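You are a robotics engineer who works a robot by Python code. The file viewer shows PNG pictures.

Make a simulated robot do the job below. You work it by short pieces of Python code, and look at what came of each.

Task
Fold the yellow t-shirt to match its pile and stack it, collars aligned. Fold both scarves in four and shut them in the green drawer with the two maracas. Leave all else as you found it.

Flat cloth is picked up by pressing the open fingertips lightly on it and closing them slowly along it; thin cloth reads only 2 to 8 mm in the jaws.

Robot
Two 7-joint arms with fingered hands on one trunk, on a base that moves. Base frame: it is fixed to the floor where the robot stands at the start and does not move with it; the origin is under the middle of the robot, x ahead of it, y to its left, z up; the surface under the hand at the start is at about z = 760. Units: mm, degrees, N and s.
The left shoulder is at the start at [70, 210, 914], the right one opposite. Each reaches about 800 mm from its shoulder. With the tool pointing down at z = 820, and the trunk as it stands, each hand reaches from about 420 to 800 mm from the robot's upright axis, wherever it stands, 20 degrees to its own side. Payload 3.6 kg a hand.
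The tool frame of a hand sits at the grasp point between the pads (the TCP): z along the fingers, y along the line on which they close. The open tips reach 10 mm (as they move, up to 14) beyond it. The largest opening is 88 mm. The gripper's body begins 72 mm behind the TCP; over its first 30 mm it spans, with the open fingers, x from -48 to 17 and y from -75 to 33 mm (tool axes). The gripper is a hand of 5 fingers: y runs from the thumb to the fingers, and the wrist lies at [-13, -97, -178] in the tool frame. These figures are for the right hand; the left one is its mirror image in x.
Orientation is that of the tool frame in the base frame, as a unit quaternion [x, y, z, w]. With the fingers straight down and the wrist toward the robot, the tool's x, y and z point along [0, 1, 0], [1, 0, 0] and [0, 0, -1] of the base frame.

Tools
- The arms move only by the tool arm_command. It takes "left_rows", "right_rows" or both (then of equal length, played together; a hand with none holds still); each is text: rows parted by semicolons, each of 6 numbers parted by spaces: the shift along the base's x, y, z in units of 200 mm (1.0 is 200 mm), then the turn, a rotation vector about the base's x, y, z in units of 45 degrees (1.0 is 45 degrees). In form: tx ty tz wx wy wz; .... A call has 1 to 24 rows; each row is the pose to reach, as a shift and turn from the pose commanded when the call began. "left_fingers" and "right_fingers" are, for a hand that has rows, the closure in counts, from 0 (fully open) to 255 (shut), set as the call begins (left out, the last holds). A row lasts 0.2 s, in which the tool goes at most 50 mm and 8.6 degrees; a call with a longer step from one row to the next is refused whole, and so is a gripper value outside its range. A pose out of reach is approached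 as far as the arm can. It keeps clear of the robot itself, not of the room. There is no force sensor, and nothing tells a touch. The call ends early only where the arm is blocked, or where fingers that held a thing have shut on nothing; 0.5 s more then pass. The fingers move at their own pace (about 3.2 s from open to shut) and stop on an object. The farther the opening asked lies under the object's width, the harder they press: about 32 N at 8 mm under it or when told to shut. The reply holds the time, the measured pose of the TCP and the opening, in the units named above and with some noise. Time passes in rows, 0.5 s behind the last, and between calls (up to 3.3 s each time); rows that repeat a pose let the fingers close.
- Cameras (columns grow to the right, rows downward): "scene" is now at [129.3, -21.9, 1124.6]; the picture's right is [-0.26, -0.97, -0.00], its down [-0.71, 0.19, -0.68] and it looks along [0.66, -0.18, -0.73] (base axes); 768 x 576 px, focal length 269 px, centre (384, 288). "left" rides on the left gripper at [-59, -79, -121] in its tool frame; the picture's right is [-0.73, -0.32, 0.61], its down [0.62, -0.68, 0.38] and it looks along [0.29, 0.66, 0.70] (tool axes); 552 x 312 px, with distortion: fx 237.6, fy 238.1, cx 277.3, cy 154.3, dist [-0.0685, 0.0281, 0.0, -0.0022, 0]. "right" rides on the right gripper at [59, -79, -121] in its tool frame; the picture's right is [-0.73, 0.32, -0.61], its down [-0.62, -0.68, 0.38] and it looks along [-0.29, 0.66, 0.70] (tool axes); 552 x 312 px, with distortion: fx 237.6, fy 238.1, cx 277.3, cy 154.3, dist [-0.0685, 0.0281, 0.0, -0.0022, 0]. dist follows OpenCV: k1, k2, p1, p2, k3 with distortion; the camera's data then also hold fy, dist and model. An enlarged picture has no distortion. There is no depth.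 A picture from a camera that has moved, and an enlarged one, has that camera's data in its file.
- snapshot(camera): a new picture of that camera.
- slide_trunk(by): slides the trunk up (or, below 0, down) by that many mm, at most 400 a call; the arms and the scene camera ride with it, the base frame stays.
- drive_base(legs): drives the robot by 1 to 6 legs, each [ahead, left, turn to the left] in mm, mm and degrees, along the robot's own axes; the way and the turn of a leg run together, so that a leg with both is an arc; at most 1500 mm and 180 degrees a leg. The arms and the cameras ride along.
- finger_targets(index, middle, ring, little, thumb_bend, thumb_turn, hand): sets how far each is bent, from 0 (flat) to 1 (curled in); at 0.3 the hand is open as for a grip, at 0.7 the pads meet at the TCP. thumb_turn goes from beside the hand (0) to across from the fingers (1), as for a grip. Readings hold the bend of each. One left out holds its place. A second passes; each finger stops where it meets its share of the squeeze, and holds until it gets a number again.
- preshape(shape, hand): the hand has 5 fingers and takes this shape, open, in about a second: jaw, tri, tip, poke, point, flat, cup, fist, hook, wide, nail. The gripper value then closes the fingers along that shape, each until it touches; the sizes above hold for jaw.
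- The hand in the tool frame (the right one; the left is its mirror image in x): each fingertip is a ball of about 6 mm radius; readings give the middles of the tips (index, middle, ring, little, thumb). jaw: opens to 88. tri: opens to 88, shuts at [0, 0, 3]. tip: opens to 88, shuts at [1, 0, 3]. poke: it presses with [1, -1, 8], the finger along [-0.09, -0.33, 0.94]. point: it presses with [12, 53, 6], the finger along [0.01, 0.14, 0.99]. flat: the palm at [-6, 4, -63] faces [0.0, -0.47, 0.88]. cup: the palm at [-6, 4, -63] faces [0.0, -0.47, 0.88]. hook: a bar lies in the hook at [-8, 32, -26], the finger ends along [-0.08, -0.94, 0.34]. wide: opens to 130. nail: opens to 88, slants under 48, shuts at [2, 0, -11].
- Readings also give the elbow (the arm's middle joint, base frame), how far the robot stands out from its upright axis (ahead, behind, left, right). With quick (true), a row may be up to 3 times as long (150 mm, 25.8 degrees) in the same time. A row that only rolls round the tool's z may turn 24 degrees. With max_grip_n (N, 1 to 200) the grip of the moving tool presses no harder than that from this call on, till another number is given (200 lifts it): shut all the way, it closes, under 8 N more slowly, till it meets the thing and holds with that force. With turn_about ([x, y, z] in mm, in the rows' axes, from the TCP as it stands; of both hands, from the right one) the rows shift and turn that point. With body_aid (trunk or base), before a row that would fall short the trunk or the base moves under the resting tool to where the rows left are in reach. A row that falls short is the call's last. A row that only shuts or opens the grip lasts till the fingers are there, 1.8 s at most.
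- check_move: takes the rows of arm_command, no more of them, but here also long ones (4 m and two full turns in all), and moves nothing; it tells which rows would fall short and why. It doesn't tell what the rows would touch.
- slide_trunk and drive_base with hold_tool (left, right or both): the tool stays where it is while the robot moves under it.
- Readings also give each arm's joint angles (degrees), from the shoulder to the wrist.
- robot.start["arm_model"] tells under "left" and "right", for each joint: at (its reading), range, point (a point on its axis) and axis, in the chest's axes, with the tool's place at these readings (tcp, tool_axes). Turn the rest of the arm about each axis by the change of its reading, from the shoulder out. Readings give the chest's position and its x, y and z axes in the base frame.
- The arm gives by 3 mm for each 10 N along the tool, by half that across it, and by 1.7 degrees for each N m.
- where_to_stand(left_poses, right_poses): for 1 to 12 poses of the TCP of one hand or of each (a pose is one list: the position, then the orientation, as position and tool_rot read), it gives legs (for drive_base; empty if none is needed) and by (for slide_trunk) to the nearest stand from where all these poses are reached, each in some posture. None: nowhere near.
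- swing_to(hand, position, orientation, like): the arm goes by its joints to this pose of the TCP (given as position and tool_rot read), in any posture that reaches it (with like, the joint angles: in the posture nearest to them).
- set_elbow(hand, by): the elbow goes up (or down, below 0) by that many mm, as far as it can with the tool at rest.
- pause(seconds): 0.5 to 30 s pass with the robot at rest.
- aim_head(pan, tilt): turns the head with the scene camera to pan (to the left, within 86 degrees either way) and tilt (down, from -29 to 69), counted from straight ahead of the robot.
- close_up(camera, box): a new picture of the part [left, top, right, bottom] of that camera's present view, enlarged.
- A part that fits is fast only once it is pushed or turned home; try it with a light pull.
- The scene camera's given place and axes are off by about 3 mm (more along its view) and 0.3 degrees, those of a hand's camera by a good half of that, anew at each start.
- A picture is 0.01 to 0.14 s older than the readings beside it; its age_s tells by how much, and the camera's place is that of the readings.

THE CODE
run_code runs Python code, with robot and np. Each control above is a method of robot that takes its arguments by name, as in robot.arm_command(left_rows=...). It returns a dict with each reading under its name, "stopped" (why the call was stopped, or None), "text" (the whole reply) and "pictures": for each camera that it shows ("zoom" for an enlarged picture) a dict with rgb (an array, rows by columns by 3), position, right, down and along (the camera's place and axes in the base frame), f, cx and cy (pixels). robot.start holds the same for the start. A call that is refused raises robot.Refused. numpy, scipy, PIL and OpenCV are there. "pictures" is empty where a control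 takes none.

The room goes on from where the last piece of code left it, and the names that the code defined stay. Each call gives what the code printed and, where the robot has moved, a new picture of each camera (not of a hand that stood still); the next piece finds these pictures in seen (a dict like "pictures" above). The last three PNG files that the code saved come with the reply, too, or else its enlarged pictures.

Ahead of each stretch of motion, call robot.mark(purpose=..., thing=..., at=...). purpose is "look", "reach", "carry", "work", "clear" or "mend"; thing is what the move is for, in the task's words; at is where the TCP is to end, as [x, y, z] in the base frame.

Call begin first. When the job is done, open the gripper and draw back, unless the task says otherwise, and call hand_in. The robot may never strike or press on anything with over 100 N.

Request:
begin()

```text
The code runs in /workdir/runs/start0.
time_s: 0.0
left_position: [504.0, 73.4, 1133.7]
left_tool_rot: [0.707, 0.707, 0.001, -0.001]
left_finger_gap: 87.7
left_shape: jaw
left_bend: [0.3, 0.3, 0.3, 0.3, 0.3, 0.97]
left_fingertips: [[-5.1, 48.4, 2.3], [8.2, 50.1, 3.1], [23.4, 50.0, -0.1], [36.3, 48.5, -16.7], [0.4, -49.9, 1.0]]
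left_joint angles: [162.7, 9.3, -135.2, 65.7, 138.9, -76.7, 35.6]
left_elbow: [181.0, 240.0, 1200.0]
right_position: [489.7, -288.5, 802.4]
right_tool_rot: [0.707, 0.707, 0.0, -0.001]
right_finger_gap: 87.7
right_shape: jaw
right_bend: [0.3, 0.3, 0.3, 0.3, 0.3, 0.97]
right_fingertips: [[5.3, 48.8, 1.9], [-8.9, 49.3, 2.9], [-22.5, 49.7, -0.2], [-36.6, 48.1, -15.8], [-1.0, -50.2, 1.3]]
right_joint angles: [119.7, 73.3, -110.2, 122.3, -107.2, 68.4, -127.3]
right_elbow: [174.0, -496.0, 962.0]
trunk travel left (down, up): [-450.0, 490.0]
robot x, y, heading: [-2.2, -1.4, 0.2]
stands out: [570.0, 270.0, 320.0, 570.0]
chest position: [2.0, -1.0, 914.1]
chest axes: [[1.0, 0.0, -0.0022], [0.0, 1.0, 0.0011], [0.0022, -0.0011, 1.0]]
head pan, tilt: [-15.0, 47.1]
at 0 s; pictures: scene, right, left
```

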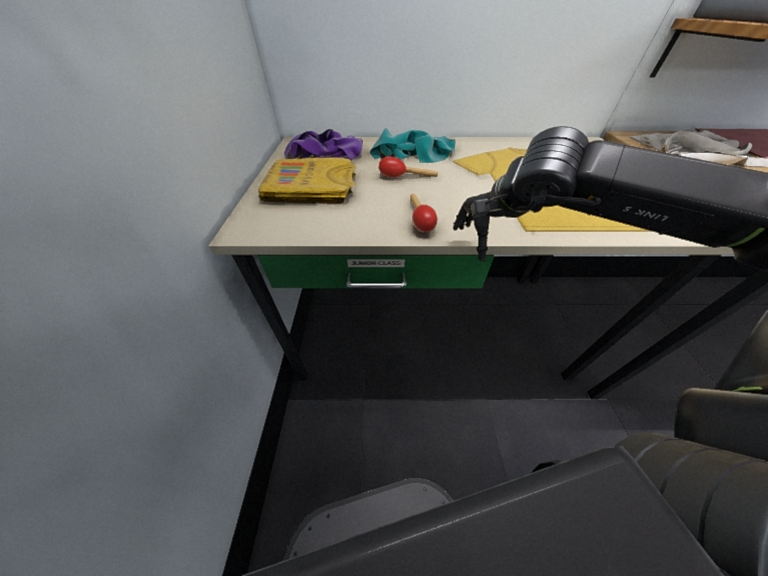

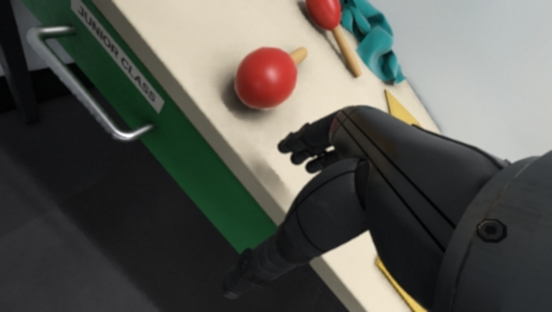

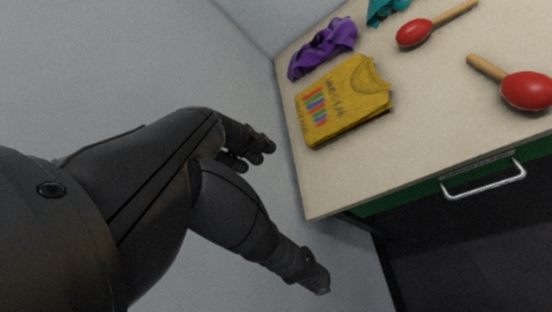

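```python
import json, os
print(robot.start.keys())
print(robot.start['arm_model'])
for k,v in robot.start['pictures'].items():
    print(k,{a:b for a,b in v.items() if a!='rgb'})
r=robot.close_up(camera='scene',box=[240,110,480,290])
print(r.keys())
r=robot.close_up(camera='scene',box=[430,100,768,290])
```

```text
dict_keys(['stopped', 'text', 'time_s', 'left_position', 'left_tool_rot', 'left_finger_gap', 'left_shape', 'left_bend', 'left_fingertips', 'left_joint angles', 'left_elbow', 'right_position', 'right_tool_rot', 'right_finger_gap', 'right_shape', 'right_bend', 'right_fingertips', 'right_joint angles', 'right_elbow', 'trunk travel left (down, up)', 'robot x, y, heading', 'stands out', 'chest position', 'chest axes', 'head pan, tilt', 'pictures', 'arm_model'])
{'left': {'at': [162.68, 9.3, -135.21, 65.66, 138.85, -76.72, 35.62], 'range': [[-66.0, 170.0], [-23.0, 147.0], [-147.0, 147.0], [2.0, 144.0], [-164.0, 164.0], [-81.0, 81.0], [-172.0, 172.0]], 'point': [[68.0, 143.4, 0.1], [68.0, 211.3, 0.1], [94.9, 226.3, 86.8], [178.2, 240.9, 286.3], [249.1, 200.8, 340.2], [401.3, 88.6, 399.0], [434.6, 88.6, 355.3]], 'axis': [[0.0, -1.0, 0.0011], [-0.9553, 0.0003, 0.2957], [-0.2918, -0.1626, -0.9426], [0.6392, 0.7, -0.3186], [-0.7686, 0.5666, -0.2971], [-0.4633, -0.8132, -0.3524], [-0.606, 0.0005, 0.7955]], 'slides': [False, False, False, False, False, False, False], 'tcp': [499.1, 75.9, 221.7], 'tool_axes': [[0.0, 1.0, -0.0006], [1.0, 0.0, 0.0052], [0.0052, -0.0006, -1.0]]}, 'right': {'at': [119.74, 73.27, -110.24, 122.27, -107.22, 68.44, -127.33], 'range': [[-66.0, 170.0], [-23.0, 147.0], [-147.0, 147.0], [2.0, 144.0], [-164.0, 164.0], [-81.0, 81.0], [-172.0, 172.0]], 'point': [[68.0, -141.3, 0.5], [68.0, -209.3, 0.5], [91.0, -297.4, 13.8], [172.3, -495.1, 49.1], [255.8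, -445.6, 59.4], [388.7, -299.1, 68.7], [421.9, -299.1, 24.9]], 'axis': [[0.0, -1.0, 0.0011], [0.498, -0.001, -0.8672], [0.2497, -0.9575, 0.1444], [-0.1799, 0.1007, 0.9785], [0.6713, 0.7397, 0.0473], [-0.6336, 0.6057, -0.4814], [0.6045, -0.0008, -0.7966]], 'slides': [False, False, False, False, False, False, False], 'tcp': [486.2, -286.7, -108.8], 'tool_axes': [[-0.0002, 1.0, -0.0012], [1.0, 0.0002, 0.0033], [0.0033, -0.0012, -1.0]]}}
scene {'position': array([ 129.3,  -21.9, 1124.6]), 'right': array([-2.595e-01, -9.657e-01, -5.000e-04]), 'down': array([-0.7094,  0.191 , -0.6784]), 'along': array([ 0.6552, -0.1757, -0.7347]), 'f': 269.1, 'cx': 384.0, 'cy': 288.0, 'age_s': 0.032}
right {'position': array([ 411.2, -230.3,  923.7]), 'right': array([ 0.3244, -0.726 ,  0.6065]), 'down': array([-0.6815, -0.624 , -0.3823]), 'along': array([ 0.6559, -0.2893, -0.6971]), 'f': 237.6, 'cx': 277.3, 'cy': 154.3, 'fy': 238.1, 'dist': array([-0.0685,  0.0281,  0.    , -0.0022,  0.    ]), 'model': 'radial', 'age_s': 0.037}
left {'position': array([ 424.6,   14.9, 1252.8]), 'right': array([-0.3226, -0.7255, -0.6079]), 'down': array([-0.6815,  0.6237, -0.3828]), 'along': array([ 0.657 ,  0.2908, -0.6955]), 'f': 237.6, 'cx': 277.3, 'cy': 154.3, 'fy': 238.1, 'dist': array([-0.0685,  0.0281,  0.    , -0.0022,  0.    ]), 'model': 'radial', 'age_s': 0.045}
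dict_keys(['stopped', 'text', '3.20 times; it has an f, cx and cy of its own', 'pictures'])
at 0 s; pictures: 002_zoom.png, 003_zoom.png
```

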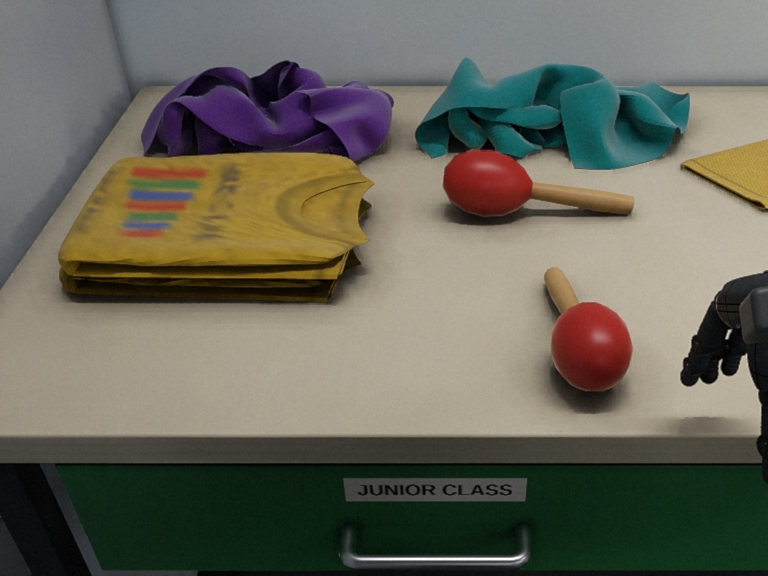

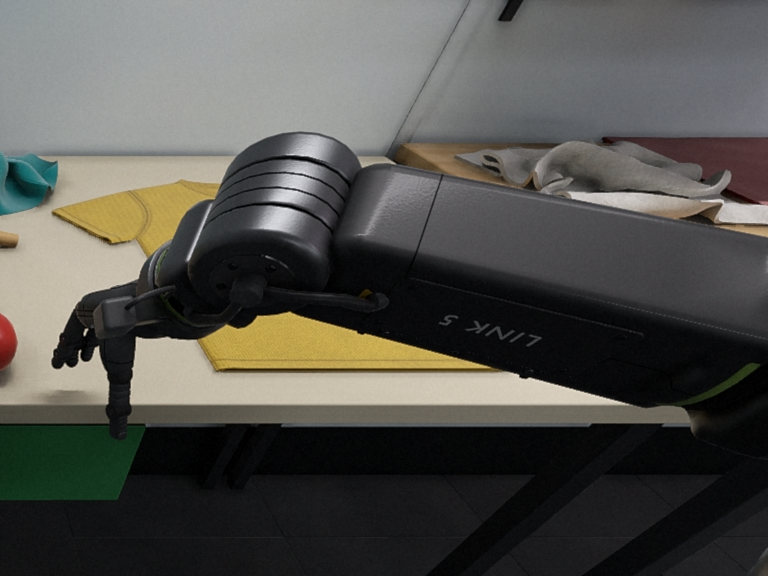

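```python
import cv2
from PIL import Image
from scipy.spatial.transform import Rotation as Rot
np.set_printoptions(precision=1,suppress=True,linewidth=150)
def ray(p,u,v):
    if 'dist' in p and p.get('dist') is not None:
        K=np.array([[p['f'],0,p['cx']],[0,p.get('fy',p['f']),p['cy']],[0,0,1]])
        x,y=cv2.undistortPoints(np.array([[[u,v]]],float),K,np.array(p['dist'],float))[0,0]
    else:
        x=(u-p['cx'])/p['f'];y=(v-p['cy'])/p['f']
    d=p['along']+x*p['right']+y*p['down']
    return d/np.linalg.norm(d)
def onz(p,u,v,z=760):
    d=ray(p,u,v);t=(z-p['position'][2])/d[2]
    return p['position']+t*d
def proj(p,P):
    P=np.atleast_2d(np.array(P,float))-p['position']
    c=np.stack([P@p['right'],P@p['down'],P@p['along']],1)
    if 'dist' in p and p.get('dist') is not None:
        K=np.array([[p['f'],0,p['cx']],[0,p.get('fy',p['f']),p['cy']],[0,0,1]])
        return cv2.projectPoints(c,np.zeros(3),np.zeros(3),K,np.array(p['dist'],float))[0][:,0]
    return np.stack([p['cx']+p['f']*c[:,0]/c[:,2],p['cy']+p['f']*c[:,1]/c[:,2]],1)
def tri(obs):
    A=np.zeros((3,3));b=np.zeros(3)
    for p,u,v in obs:
        d=ray(p,u,v);M=np.eye(3)-np.outer(d,d);A+=M;b+=M@p['position']
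    X=np.linalg.solve(A,b)
    return X,[float(np.linalg.norm(np.cross(X-p['position'],ray(p,u,v)))) for p,u,v in obs]
S0=robot.start['pictures']
s=S0['scene']
for n,(u,v) in dict(FL=(209,246),FR=(700,247),BL=(283,137),BR=(601,137),m1=(424,218),m2=(392,167),shirtFL=(526,231),shirtFR=(650,231)).items():
    print(n,onz(s,u,v))
z1=robot.close_up(camera='scene',box=[245,120,373,216])['pictures']['zoom']
z2=robot.close_up(camera='left',box=[270,10,430,160])['pictures']['zoom']
z3=robot.close_up(camera='scene',box=[350,110,478,206])['pictures']['zoom']
```

```text
FL [671.5 223.2 760. ]
FR [ 393.9 -794.3  760. ]
BL [1314.9   60.1  760. ]
BR [  997.5 -1114.    760. ]
m1 [ 652.5 -262.8  760. ]
m2 [ 949.4 -268.2  760. ]
shirtFL [ 541.5 -469.4  760. ]
shirtFR [ 467.7 -743.5  760. ]
at 0 s; pictures: 004_zoom.png, 005_zoom.png, 006_zoom.png
```

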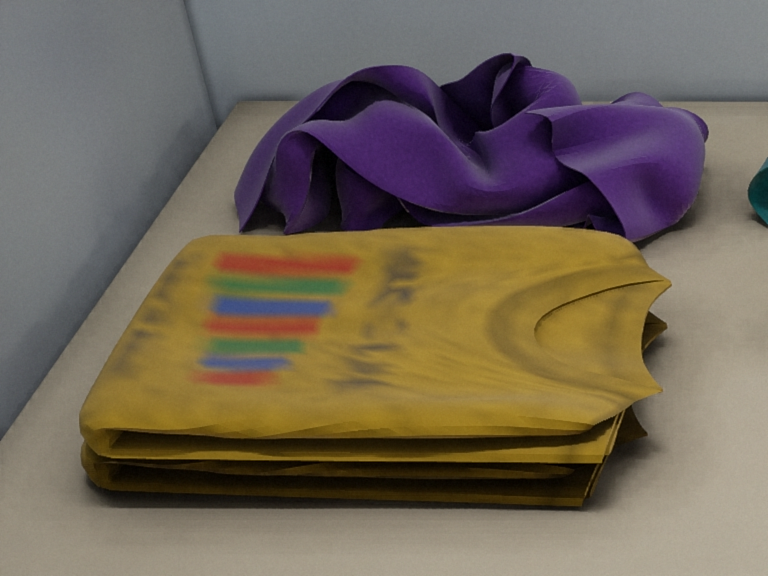

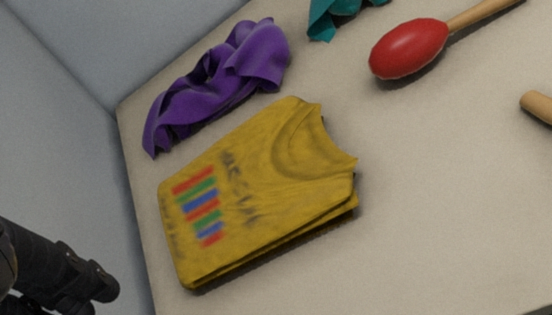

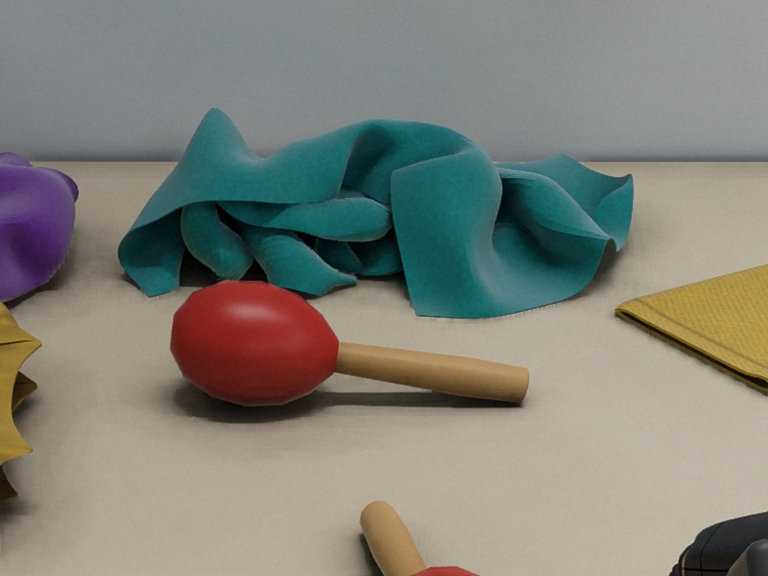

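```python
L=S0['left'];Rr=S0['right']
print('FL',tri([(s,209,246.5),(L,308,220)]))
print('BL',tri([(s,283,137),(L,274,57)]))
print('collar tip near',tri([(z1,662,391),(z2,358,160)]))
print('collar tip far',tri([(z1,671,283),(z2,320,104)]))
print('m1',tri([(s,424.5,218),(Rr,266,77),(L,528,91)]))
print('m2',tri([(s,392,167),(L,414,33)]))
TH=np.radians(-15.2)
U=np.array([np.cos(TH),np.sin(TH),0]);V=np.array([-np.sin(TH),np.cos(TH),0]);Z=np.array([0,0,1.])
def T(P): P=np.array(P,float);return np.stack([P@U,P@V,P[...,2]],-1)
def B(u,v,z): return u*U+v*V+z*Z
for n,(u,v,z) in dict(topNL=(82,425,795),topFL=(195,238,795),topFR=(625,232,795),topNR=(610,425,795),botNL=(100,495,760),botNR=(585,505,760),c1=(662,391,795),c2=(671,283,795)).items():
    print(n,T(onz(z1,u,v,z)))
for n,(u,v) in dict(FL=(209,246.5),FR=(700,247),BL=(283,137),BR=(601,137),shirtFL=(526,231),shirtFR=(650,231),sl=(452,161),sh=(510,148)).items():
    print(n,T(onz(s,u,v)))
for z in (0,200,300): print('base',z,T(onz(s,415,479,z)),T(onz(s,300,530,z)))
print('legs',T(onz(s,298,378,0)),T(onz(s,567,378,0)),T(onz(s,592,396,0)),T(onz(s,525,281,0)))
print('handle',tri([(s,349,285),(Rr,33,35),(L,447,198)]),tri([(s,404,285),(Rr,122,136),(L,524,176)]))
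a=robot.close_up(camera='scene',box=[480,200,768,416])
```

```text
FL (array([659.3, 218.4, 767. ]), [0.20893293558016882, 0.208932935580105])
BL (array([1286.3,   56.2,  769. ]), [1.945350424401673, 1.9453504244016644])
collar tip near (array([ 790.4, -119.7,  794.3]), [3.3082555003645475, 3.3082555003644525])
collar tip far (array([ 894.9, -144.2,  794.4]), [3.3456189389500994, 3.3456189389501567])
m1 (array([ 604.5, -240.6,  790.3]), [3.037727143563842, 1.4047513615876168, 3.170863392750162])
m2 (array([ 864.2, -239.8,  796.7]), [3.0507339495233197, 3.0507339495232664])
topNL [765.  328.3 795. ]
topFL [954.7 332.6 795. ]
topFR [962.3 119.6 795. ]
topNR [765.4 108.1 795. ]
botNL [770.3 334.1 760. ]
botNR [762.4 122.1 760. ]
c1 [795.3  88.6 795. ]
c2 [903.1  92.4 795. ]
FL [587.8 390.7 760. ]
FR [ 588.4 -663.3  760. ]
BL [1253.2  402.8  760. ]
BR [1254.7 -813.5  760. ]
shirtFL [ 645.7 -311.   760. ]
shirtFR [ 646.3 -594.9  760. ]
sl [1032.4 -206.8  760. ]
sh [1144.  -431.2  760. ]
base 0 [275.9 -92.8   0. ] [144.6 274.4   0. ]
base 200 [250. -74. 200.] [142.1 227.9 200. ]
base 300 [237.1 -64.6 300. ] [140.8 204.6 300. ]
legs [635.5 388.5   0. ] [ 638.5 -780.3    0. ] [ 561.  -848.4    0. ] [1226.3 -805.1    0. ]
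handle (array([561.7, -50.4, 670.4]), [4.553771065788649, 2.722690821745906, 4.2153995779559486]) (array([ 525. , -172.5,  675.4]), [3.490652266827093, 1.2392909733269908, 4.592697661532416])
at 0 s; pictures: 007_zoom.png
```

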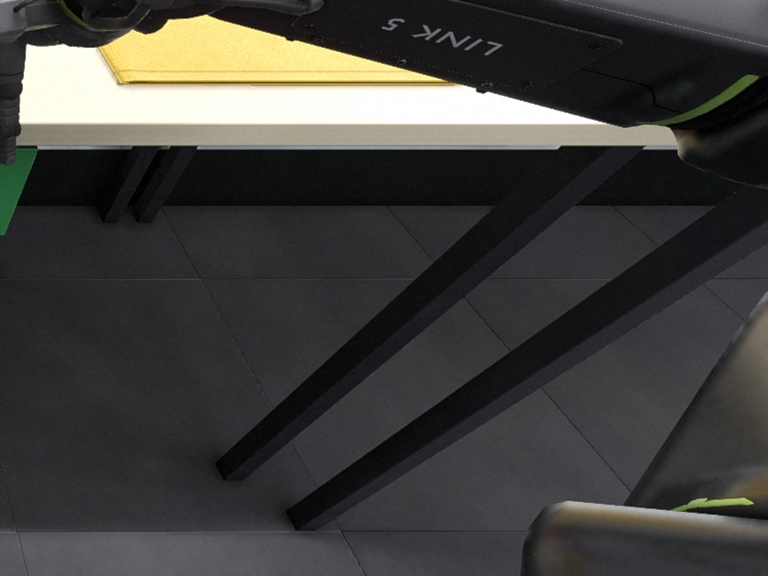

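```python
from scipy.optimize import least_squares
AM=robot.start['arm_model']
def fk(hand,q):
    m=AM[hand];R=np.eye(3);t=np.zeros(3);pts=[]
    for i in range(7):
        a=np.array(m['axis'][i]);a=a/np.linalg.norm(a);p=np.array(m['point'][i])
        pts.append(R@p+t)
        Ri=Rot.from_rotvec(a*np.radians(q[i]-m['at'][i])).as_matrix()
        t=R@(p-Ri@p)+t;R=R@Ri
    return R@np.array(m['tcp'])+t, R@np.array(m['tool_axes']).T, np.array(pts)
def ik(hand,P,Rm,q0=None,n=6,seed=0):
    m=AM[hand];lo,hi=np.array(m['range']).T;rng=np.random.default_rng(seed);best=None
    mid=(lo+hi)/2
    def res(q):
        p,R,_=fk(hand,q)
        return np.r_[(p-P),200*Rot.from_matrix(R@Rm.T).as_rotvec(),1.0*((q-mid)/((hi-lo)/2))**3]
    out=[]
    for k in range(n):
        qi=np.clip(np.array(q0 if q0 is not None else m['at'],float),lo+1,hi-1) if k==0 else rng.uniform(lo+5,hi-5)
        r=least_squares(res,qi,bounds=(lo,hi),max_nfev=60)
        e=np.linalg.norm(res(r.x)[:6])
        out.append((e,r.x,np.min(np.minimum(r.x-lo,hi-r.x))))
    return out
for h in ('left','right'):
    p,R,pts=fk(h,np.zeros(7));print(h,p,'\n',R,'\n',pts)
print(robot.where_to_stand.__doc__, robot.arm_command.__doc__, robot.check_move.__doc__, robot.swing_to.__doc__)
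print([a for a in dir(robot) if not a.startswith('_')])
print(robot.check_move(right_rows='0 -0.5 0.8 0 0 0'))
```

```text
left [  39.9  197.8 -798.4] 
 [[-0.   0.8 -0.6]
 [ 1.  -0.  -0. ]
 [-0.  -0.6 -0.8]] 
 [[  68.   143.4    0.1]
 [  68.   211.3   -0. ]
 [  68.2  211.2  -92.1]
 [  97.7  211.1 -306.7]
 [  68.8  210.9 -400. ]
 [  69.2  210.7 -598. ]
 [  69.3  210.6 -653. ]]
right [  39.9 -197.8 -797.7] 
 [[-0.   0.8 -0.6]
 [ 1.  -0.  -0. ]
 [-0.  -0.6 -0.8]] 
 [[  68.  -141.3    0.5]
 [  67.9 -209.3    0.6]
 [  68.1 -209.4  -91.4]
 [  97.7 -209.6 -306. ]
 [  68.7 -209.8 -399.3]
 [  69.1 -210.  -597.3]
 [  69.2 -210.1 -652.2]]
None None None None
['Refused', 'start']
{'stopped': None, 'text': 'every row is in reach\nright fingertips at the last pose, as now bent (base frame): [[538.0, -383.0, 961.0], [539.0, -397.0, 960.0], [539.0, -411.0, 963.0], [537.0, -424.0, 979.0], [439.0, -388.0, 962.0]]', 'every row is in reach': '', 'right fingertips at the last pose, as now bent (base frame)': [[538.0, -383.0, 961.0], [539.0, -397.0, 960.0], [539.0, -411.0, 963.0], [537.0, -424.0, 979.0], [439.0, -388.0, 962.0]], 'pictures': {}}
at 0 s; pictures: scene
```

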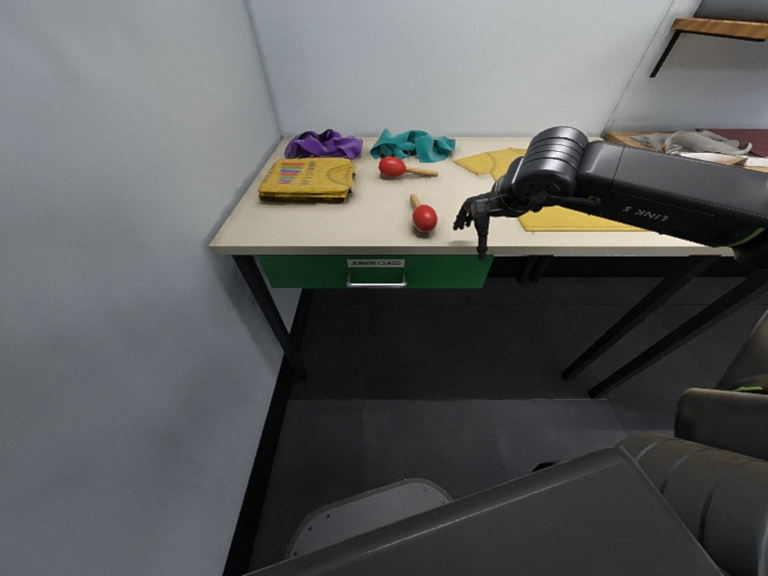

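```python
LAST=robot.start
robot.mark(purpose='look',thing='yellow t-shirt',at=[490,-288,1002])
r=robot.slide_trunk(by=200);print(r['text'])
r=robot.aim_head(pan=-60,tilt=45);LAST=r
```

```text
time_s: 3.0
left_position: [504.6, 73.3, 1332.5]
left_tool_rot: [0.707, 0.707, 0.001, -0.001]
left_finger_gap: 87.7
left_shape: jaw
left_bend: [0.3, 0.3, 0.3, 0.3, 0.3, 0.97]
left_fingertips: [[-5.1, 48.4, 2.3], [8.2, 50.1, 3.1], [23.4, 50.0, -0.1], [36.3, 48.5, -16.7], [0.4, -49.9, 1.0]]
left_joint angles: [162.8, 9.3, -135.4, 65.9, 139.0, -76.6, 35.6]
left_elbow: [181.0, 240.1, 1400.0]
right_position: [490.2, -288.3, 1001.6]
right_tool_rot: [0.707, 0.707, -0.001, -0.002]
right_finger_gap: 87.7
right_shape: jaw
right_bend: [0.3, 0.3, 0.3, 0.3, 0.3, 0.97]
right_fingertips: [[5.3, 48.8, 1.9], [-8.9, 49.3, 2.9], [-22.5, 49.7, -0.2], [-36.6, 48.1, -15.8], [-1.0, -50.2, 1.3]]
right_joint angles: [120.0, 73.2, -110.6, 122.3, -107.1, 68.3, -127.2]
right_elbow: [175.0, -496.0, 1163.0]
trunk travel left (down, up): [-650.0, 290.0]
robot x, y, heading: [-2.2, -1.4, 0.2]
stands out: [570.0, 270.0, 320.0, 570.0]
chest position: [2.6, -1.3, 1113.9]
chest axes: [[1.0, 0.0, -0.0023], [0.0, 1.0, 0.0012], [0.0023, -0.0012, 1.0]]
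head pan, tilt: [-15.0, 47.1]
at 5 s; pictures: scene, right, left
```

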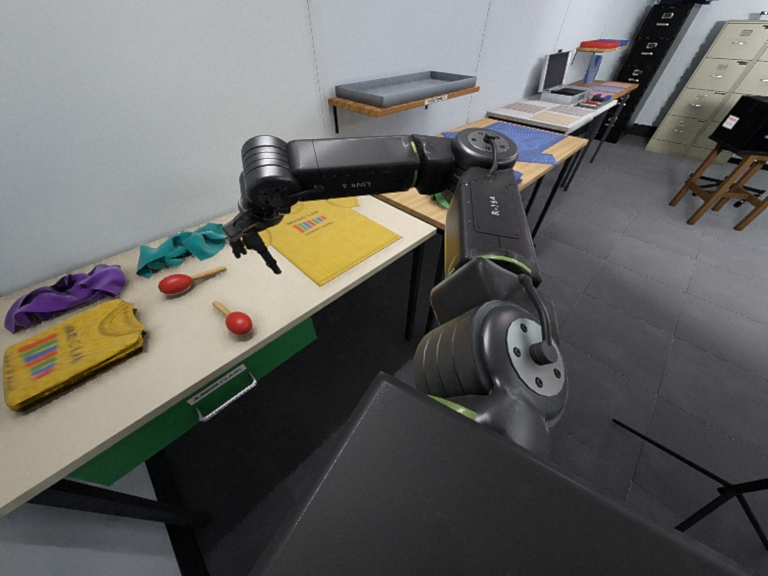

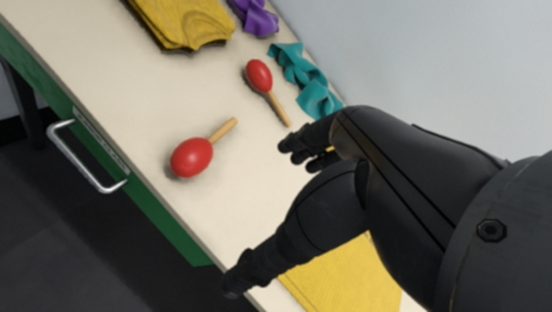

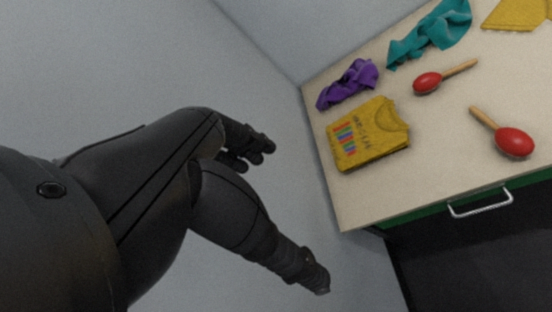

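```python
s1=seen['scene']
for n,(u,v) in dict(t1=(613,421),t2=(677,530),t3=(768,547),leg=(408,340),leg2=(428,335)).items(): print(n,T(onz(s1,u,v,0)))
for z in (760,765,770):
  print(z)
  for n,(u,v) in dict(hemL=(320,286),hemR=(403,237),FR=(437,229),slR=(359,207)).items(): print(' ',n,T(onz(s1,u,v,z)))
print(tri([(s,526,231.5),(s1,320,286)]))
z4=robot.close_up(camera='scene',box=[250,170,442,314])['pictures']['zoom']
z5=robot.close_up(camera='scene',box=[0,280,176,412])['pictures']['zoom']
z6=robot.close_up(camera='scene',box=[0,200,240,380])['pictures']['zoom']
```

```text
t1 [ -328.9 -1118.      0. ]
t2 [-603.6 -857.1    0. ]
t3 [ -839.5 -1031.1     0. ]
leg [ 641.9 -772.4    0. ]
leg2 [ 581.8 -882.9    0. ]
760
  hemL [ 649.3 -311.6  760. ]
  hemR [ 646.6 -676.5  760. ]
  FR [ 591.4 -807.4  760. ]
  slR [ 926.5 -706.9  760. ]
765
  hemL [ 644.5 -309.2  765. ]
  hemR [ 641.8 -670.9  765. ]
  FR [ 587.1 -800.7  765. ]
  slR [ 919.3 -701.1  765. ]
770
  hemL [ 639.7 -306.9  770. ]
  hemR [ 637.1 -665.3  770. ]
  FR [ 582.9 -794.   770. ]
  slR [ 912.1 -695.3  770. ]
(array([ 548.5, -475.8,  753.7]), [1.3362439289941845, 1.3362439289940893])
at 5 s; pictures: 013_zoom.png, 014_zoom.png, 015_zoom.png
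```

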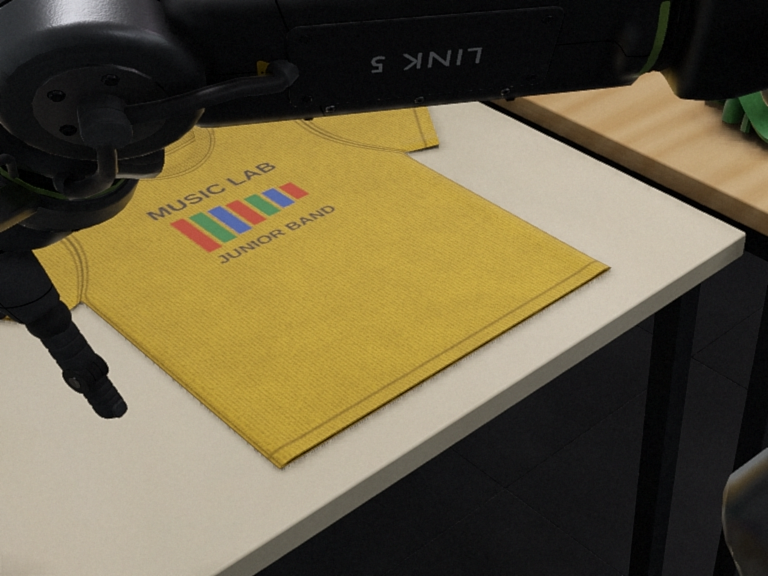

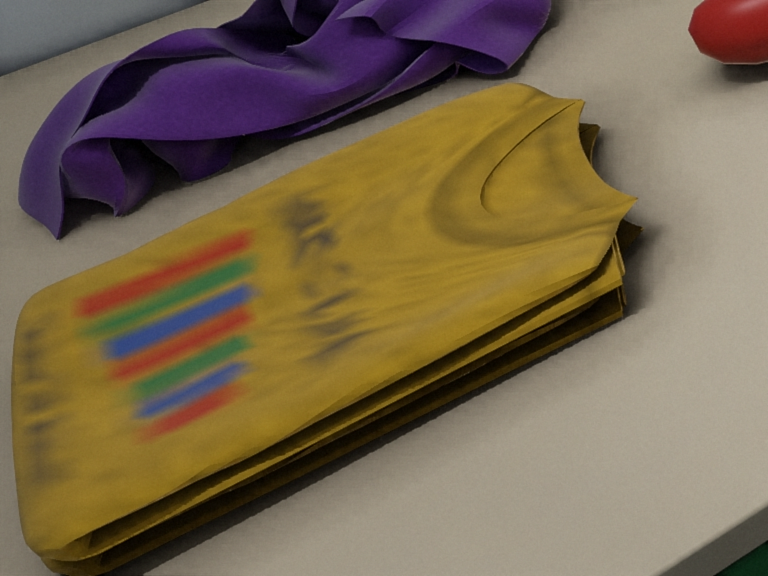

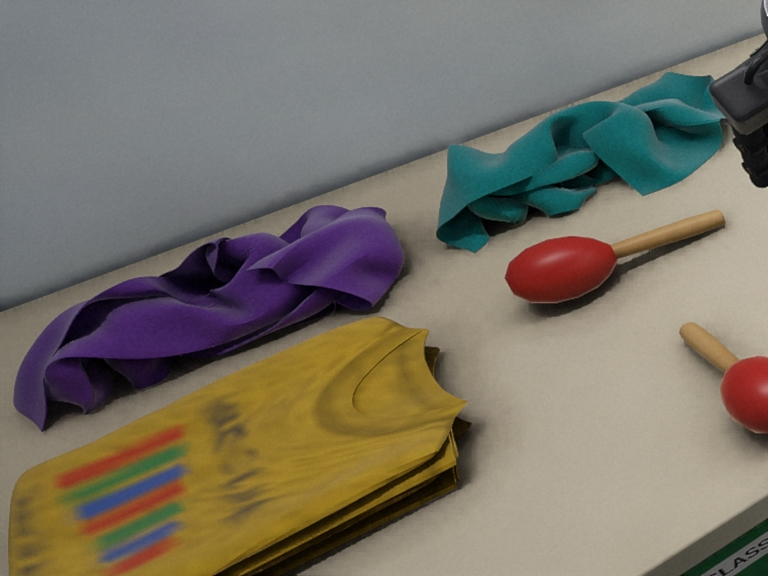

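```python
for z in (960,900,760,600,400,250):
    print(z,[onz(s,u,v,z)[:2] for u,v in ((250,575),(430,510),(612,447))])
for z in (150,200,250):
    print('base',z,[onz(s,u,v,z)[:2] for u,v in ((286,558),(303,522),(325,505),(408,479),(435,483),(452,500))])
R0=np.array([[0,1,0],[1,0,0],[0,0,-1.]]).T
def Rt(yaw=0,pitch=0,roll=0):
    # yaw about up; pitch>0: fingers point toward tool +y (forward); roll>0: fingers point toward tool +x (left)
    return Rot.from_euler('z',yaw,degrees=True).as_matrix()@Rot.from_euler('y',-pitch,degrees=True).as_matrix()@Rot.from_euler('x',roll,degrees=True).as_matrix()@R0
def chestpose(P,Rm,stand):
    ub,vb,hd,zc=stand
    Rz=Rot.from_euler('z',-hd,degrees=True).as_matrix()
    return Rz@(np.array(P,float)-np.array([ub,vb,zc])),Rz@Rm
NAT={'right':[45,30,-30,70,40,-50,10],'left':[45,30,-30,70,40,-50,10]}
def tryik(h,P,Rm,stand,q0=None,n=1):
    p,R=chestpose(P,Rm,stand)
    o=ik(h,p,R,q0=q0 if q0 is not None else NAT[h],n=n)
    e,q,m=min(o,key=lambda a:round(a[0]))
    return e,q,m,fk(h,q)[2][3]
for h in ('left','right'):
    print(h,fk(h,NAT[h]))
for zc in (1064,1114):
  for yaw in (0,30,45):
    for h,v in (('left',-329),('right',-659)):
        e,q,m,el=tryik(h,[1095,v,770],Rt(yaw),(405,-470,0,zc))
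        print(zc,yaw,h,round(e,1),q,round(m),el)
```

```text
960 [array([132.4,  35.6]), array([132.6, -45.2]), array([ 131.6, -149.6])]
900 [array([133.6,  56.5]), array([133.7, -53.7]), array([ 132.5, -196.1])]
760 [array([136.3, 105.4]), array([136.5, -73.5]), array([ 134.5, -304.7])]
600 [array([139.3, 161.2]), array([139.7, -96.1]), array([ 136.8, -428.8])]
400 [array([143.1, 231. ]), array([ 143.6, -124.5]), array([ 139.6, -583.9])]
250 [array([146. , 283.4]), array([ 146.6, -145.7]), array([ 141.8, -700.2])]
base 150 [array([155.4, 231.3]), array([215. , 184.9]), array([235.8, 122.6]), array([ 232.3, -123.1]), array([ 202.4, -197. ]), array([ 152.9, -228.6])]
base 200 [array([154.1, 218.3]), array([210.6, 174.3]), array([230.3, 115.2]), array([ 227. , -117.9]), array([ 198.6, -188. ]), array([ 151.7, -218. ])]
base 250 [array([152.7, 205.3]), array([206.2, 163.7]), array([224.9, 107.8]), array([ 221.7, -112.7]), array([ 194.9, -179. ]), array([ 150.5, -207.4])]
left (array([ 698.8,  257.1, -283.1]), array([[ 0.1,  1. ,  0.2],
       [ 1. , -0.1, -0.1],
       [-0.1,  0.2, -1. ]]), array([[  68. ,  143.4,    0.1],
       [  68.1,  211.3,   -0. ],
       [ 124.5,  257.3,  -56.3],
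       [ 279.2,  352. , -174.8],
       [ 376.8,  347.9, -177.1],
       [ 565. ,  301.3, -137.1],
       [ 607.2,  292.5, -171.2]]))
right (array([ 698.7, -255.9, -282.4]), array([[-0.1,  1. ,  0.2],
       [ 1. ,  0.1,  0.1],
       [ 0.1,  0.2, -1. ]]), array([[  68. , -141.3,    0.5],
       [  67.9, -209.3,    0.6],
       [ 124.4, -255.3,  -55.6],
       [ 279.1, -350.2, -174. ],
       [ 376.6, -346.3, -176.3],
       [ 564.9, -299.6, -136.3],
       [ 607.1, -291. , -170.4]]))
1064 0 left 0.0 [ 73.7  24.2 -82.7  62.8  49.9 -56.2  47.9] 25 [349.1 310.7 -77.8]
1064 0 right 0.0 [ 69.4  29.3 -74.5  64.   48.9 -56.5  40.4] 24 [ 334.  -335.2  -90.5]
1064 30 left 0.0 [ 78.   16.2 -91.   56.3  45.7 -70.6  80.5] 10 [364.2 268.7 -62.7]
1064 30 right 0.0 [ 67.3  28.6 -66.1  54.6  72.8 -51.8 -10. ] 29 [ 332.9 -332.9  -96.8]
1064 45 left 0.0 [  87.2    7.8 -114.1   46.9   65.8  -69.9   96. ] 11 [374.7 226.3 -26.2]
1064 45 right 0.0 [ 70.4  25.4 -68.1  43.4  89.9 -54.8 -37.2] 26 [ 343.7 -316.6  -85.5]
1114 0 left 0.0 [ 64.1  20.5 -72.1  56.8  40.8 -54.1  43.2] 27 [ 339.4  292.5 -121.4]
1114 0 right 0.0 [ 62.1  25.7 -68.1  58.1  42.9 -52.7  37.2] 28 [ 327.9 -317.9 -124.1]
1114 30 left 0.0 [ 73.2  13.2 -91.8  49.5  43.1 -65.1  81.1] 16 [360.4 252.7 -88.2]
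1114 30 right 0.0 [ 61.8  24.5 -61.   47.6  70.2 -48.3 -16.1] 33 [ 330.3 -313.3 -123.2]
1114 45 left 0.0 [ 73.1   5.8 -90.6  38.4  42.8 -71.8  89.9] 9 [363.  213.5 -89.2]
1114 45 right 0.0 [ 66.5  20.4 -64.9  33.5  90.3 -51.7 -45.6] 29 [ 345.1 -291.7 -105.9]
at 5 s; pictures: none, as the robot has not moved
```

```python
def show(r):
    global LAST
    LAST=r
    print('t',r['time_s'],'stopped',r['stopped'],'base',T([*r['robot x, y, heading'][:2],0])[:2],round(r['robot x, y, heading'][2]-np.degrees(TH),1),'zc',r['chest position'][2])
    for h in ('left','right'):
        print(' ',h,T(r[h+'_position']),'ypr',ypr(r[h+'_tool_rot']),'gap',r[h+'_finger_gap'],'q',np.array(r[h+'_joint angles']),'el',T(r[h+'_elbow']))
    extra=[l for l in r['text'].split('\n') if not any(l.startswith(k) for k in ('time_s','left_','right_','trunk travel','robot x','stands out','chest ','head pan'))]
    if extra: print('  >>',extra)
RTB=np.stack([U,V,Z],1)
def ypr(q):
    M=RTB.T@Rot.from_quat(q).as_matrix()@R0.T
    a=Rot.from_matrix(M).as_euler('ZYX',degrees=True);a[1]*=-1
    return a
def drive_to(u,v,hd,**k):
    x,y,h=LAST['robot x, y, heading'];P=B(u,v,0)[:2]-np.array([x,y])
    dh=(hd+np.degrees(TH))-h
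    a=np.radians(h);d=np.array([[np.cos(a),np.sin(a)],[-np.sin(a),np.cos(a)]])@P
    t=np.radians(dh)
    if abs(t)>1e-4:
        M=np.array([[np.sin(t),-(1-np.cos(t))],[1-np.cos(t),np.sin(t)]])/t
        d=np.linalg.solve(M,d)
    print('leg',d,dh)
    r=robot.drive_base(legs=[[float(d[0]),float(d[1]),float(dh)]],**k);show(r);return r
robot.mark(purpose='reach',thing='yellow t-shirt',at=list(B(885,-770,1002)))
r=robot.aim_head(pan=0,tilt=56);LAST=r
r=drive_to(395,-485,0)
```

```text
leg [ 329.4 -533.5] -15.399999999999999
t 9.6 stopped None base [ 389.5 -497.4] -0.7 zc 1113.9
  left [ 896.8 -432.6 1333.1] ypr [-0.6 -0.1  0.2] gap 87.7 q [ 163.     9.5 -135.4   66.   139.   -76.7   35.5] el [ 572.5 -261.  1400. ]
  right [ 878.6 -793.6 1001.9] ypr [-0.6 -0.2  0.1] gap 87.7 q [ 120.1   73.1 -110.5  122.5 -107.1   68.6 -127. ] el [ 561.  -996.8 1163. ]
at 10 s; pictures: scene, right, left
```

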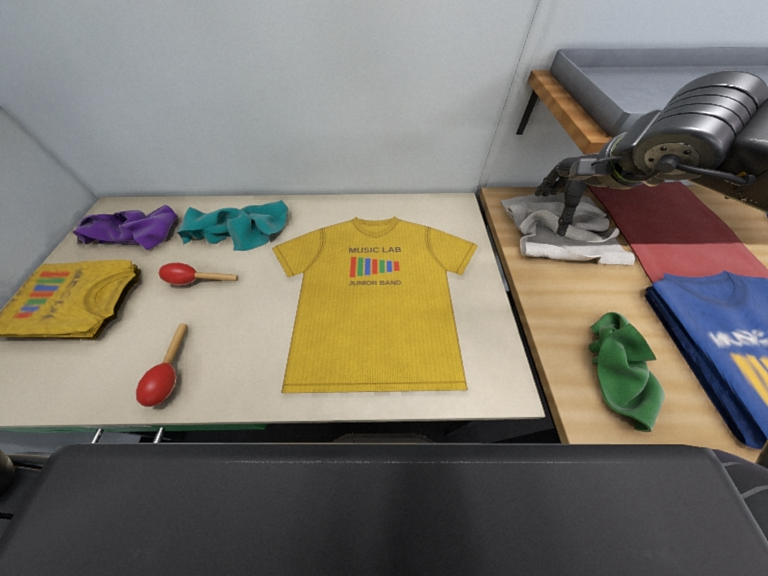

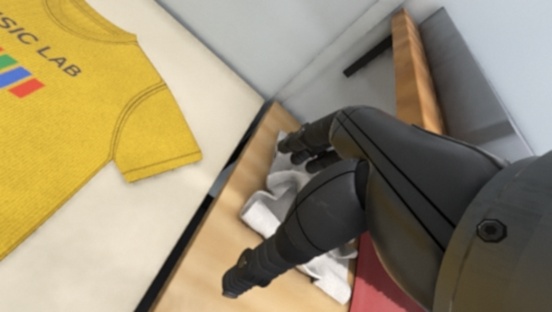

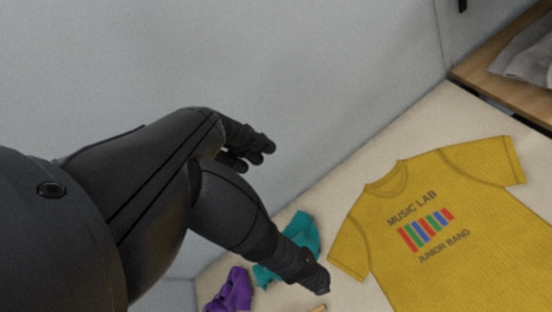

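```python
s2=seen['scene'];r2=seen['right'];l2=seen['left']
print({a:b for a,b in s2.items() if a!='rgb'},T(s2['position']))
zs=robot.close_up(camera='scene',box=[250,200,510,405])['pictures']['zoom']
zg=robot.close_up(camera='scene',box=[480,170,768,450])['pictures']['zoom']
zp=robot.close_up(camera='scene',box=[60,170,300,350])['pictures']['zoom']
for n,o in dict(slRtop=[(s2,477.5,245),(r2,202,158),(l2,512,136)],slRbot=[(s2,461,274),(r2,127,184),(l2,527,184)],colR=[(s2,395,217),(r2,135,35),(l2,399,159)],BR=[(s2,476,193),(r2,266,101),(l2,446,79)],shelf=[(s2,531,71),(r2,394,12)],shelfb=[(s2,520,134),(r2,345,75)]).items():
    X,e=tri(o);print(n,T(X),np.array(e))
```

```text
{'position': array([ 366.2, -622.9, 1312.7]), 'right': array([-0.3, -1. , -0. ]), 'down': array([-0.8,  0.2, -0.6]), 'along': array([ 0.5, -0.1, -0.8]), 'f': 269.1, 'cx': 384.0, 'cy': 288.0, 'age_s': 0.027} [ 516.7 -505.1 1312.7]
slRtop [1010.9 -760.5  775.6] [1.7 2.1 1.9]
slRbot [ 915.7 -700.6  770.3] [3.8 4.6 3.6]
colR [1131.4 -542.9  770. ] [0.9 1.4 0.7]
BR [1247.2 -802.6  762.7] [4.5 0.9 4.8]
shelf [1276.3 -848.4 1069.5] [6.5 6.5]
shelfb [1250.  -872.4  944. ] [2.2 2.2]
at 10 s; pictures: 019_zoom.png, 020_zoom.png, 021_zoom.png
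```

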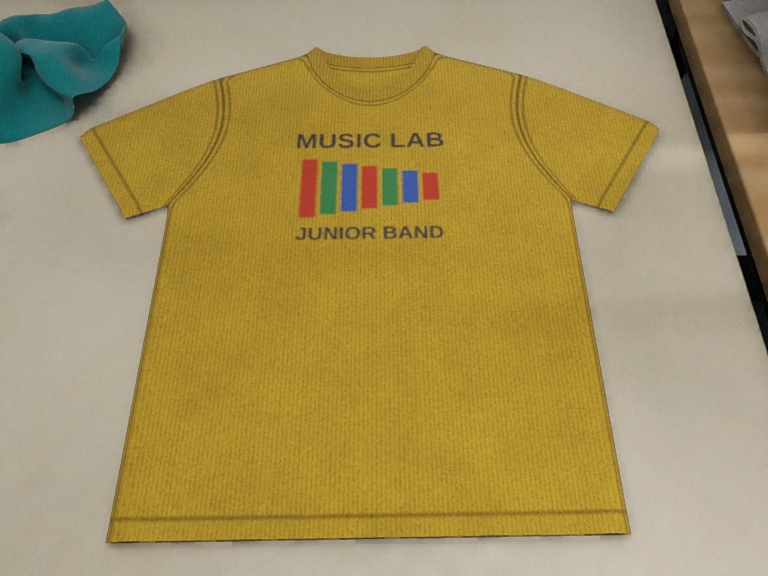

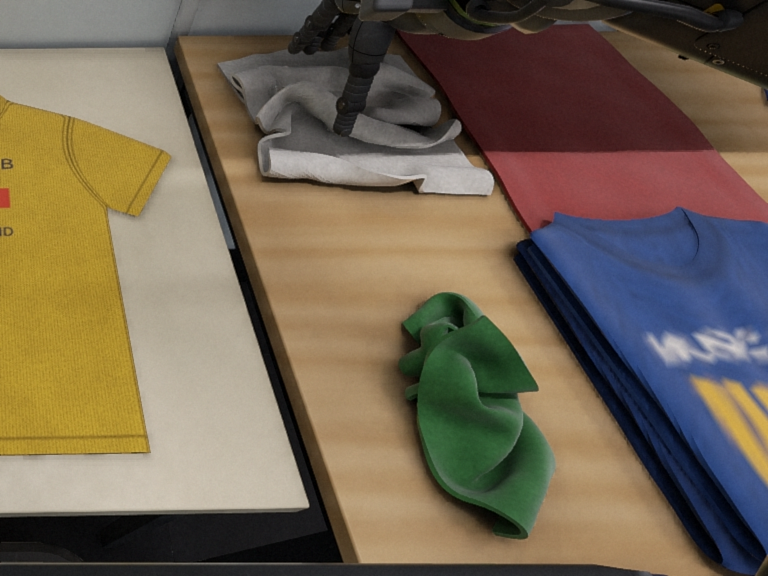

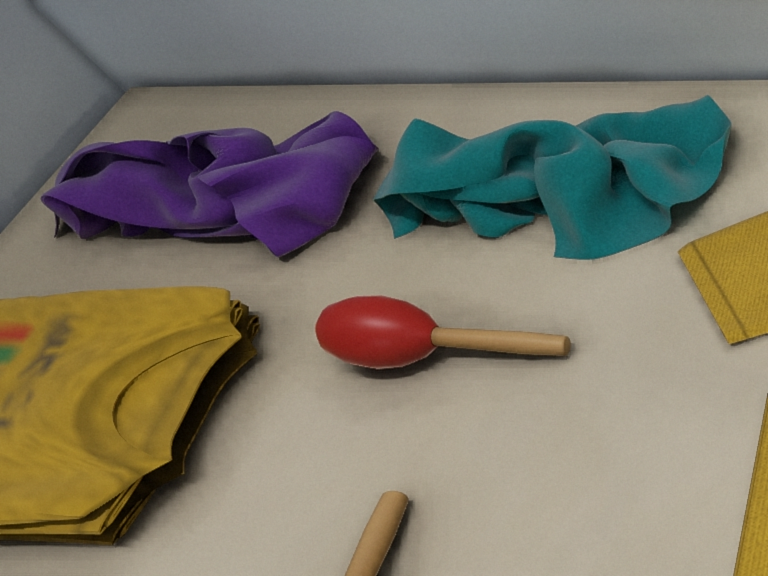

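```python
def topview(pics,u0,u1,v0,v1,z=765,sc=1.4,name='top.png',grid=50,marks=()):
    if isinstance(pics,dict): pics=[pics]
    us=np.arange(u1,u0,-1/sc);vs=np.arange(v1,v0,-1/sc)
    uu,vv=np.meshgrid(us,vs,indexing='ij')
    P=uu[...,None]*U+vv[...,None]*V+z*Z
    im=np.zeros(uu.shape+(3,),np.uint8)
    for p in pics:
        px=proj(p,P.reshape(-1,3)).reshape(uu.shape+(2,)).astype(np.float32)
        H,W=p['rgb'].shape[:2]
        ok=(px[...,0]>=0)&(px[...,0]<W-1)&(px[...,1]>=0)&(px[...,1]<H-1)&((P-p['position'])@p['along']>10)
        w=cv2.remap(np.ascontiguousarray(p['rgb']),px[...,0]-.5,px[...,1]-.5,cv2.INTER_CUBIC)
        im[ok]=w[ok]
    raw=im.copy()
    if grid:
        ov=im.copy()
        for u in range(int(np.ceil(u0/grid))*grid,int(u1),grid):
            y=int(round((u1-u)*sc));cv2.line(ov,(0,y),(im.shape[1],y),(0,0,255),1)
        for v in range(int(np.ceil(v0/grid))*grid,int(v1),grid):
            x=int(round((v1-v)*sc));cv2.line(ov,(x,0),(x,im.shape[0]),(0,0,255),1)
        im=cv2.addWeighted(ov,0.25,im,0.75,0)
        for u in range(int(np.ceil(u0/grid))*grid,int(u1),grid):
            cv2.putText(im,str(u),(2,int((u1-u)*sc)-2),cv2.FONT_HERSHEY_SIMPLEX,0.42,(255,255,255),1,cv2.LINE_AA)
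        for v in range(int(np.ceil(v0/grid))*grid,int(v1),grid):
            cv2.putText(im,str(v),(int((v1-v)*sc)+2,12),cv2.FONT_HERSHEY_SIMPLEX,0.42,(255,255,255),1,cv2.LINE_AA)
    for (u,v) in marks:
        cv2.drawMarker(im,(int((v1-v)*sc),int((u1-u)*sc)),(255,0,0),cv2.MARKER_CROSS,12,1)
    Image.fromarray(im).save(name)
    return raw
topview([s2,zs],560,1280,-850,-130,z=765,sc=1.3)
for n,(a,b) in dict(hemL=(107,542),hemR=(630,533),pitL=(168,206),pitR=(572,200),slLb=(127,218),slLt=(80,137),slRb=(613,211),slRt=(659,130),shL=(223,79),shR=(520,75),cL=(316,47),cR=(425,46),nL=(303,57),nR=(438,55),txt=(370,233)).items():
    print(n,T(onz(zs,a,b,765)))
# wide baseline heights
print(T(tri([(s,452,161),(zs,80,137)])[0]),T(tri([(s,526,231.5),(zs,107,542)])[0]),T(tri([(s,283,137),(zp,127,89)])[0]))
```

```text
hemL [ 641.1 -305.2  765. ]
hemR [ 642.8 -668.   765. ]
pitL [ 932. -302.  765.]
pitR [ 933.8 -668.9  765. ]
slLb [ 919.  -267.2  765. ]
slLt [1016.9 -203.5  765. ]
slRb [ 920.9 -704.   765. ]
slRt [1018.1 -765.4  765. ]
shL [1094.6 -333.   765. ]
shR [1096.  -638.2  765. ]
cL [1141.3 -426.2  765. ]
cR [1141.2 -542.   765. ]
nL [1126.1 -413.3  765. ]
nR [1127.1 -555.2  765. ]
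txt [ 899.7 -485.3  765. ]
[1016.8 -203.4  765.8] [ 640.  -306.2  764.1] [1247.8  400.6  761. ]
at 10 s; pictures: top.png
```

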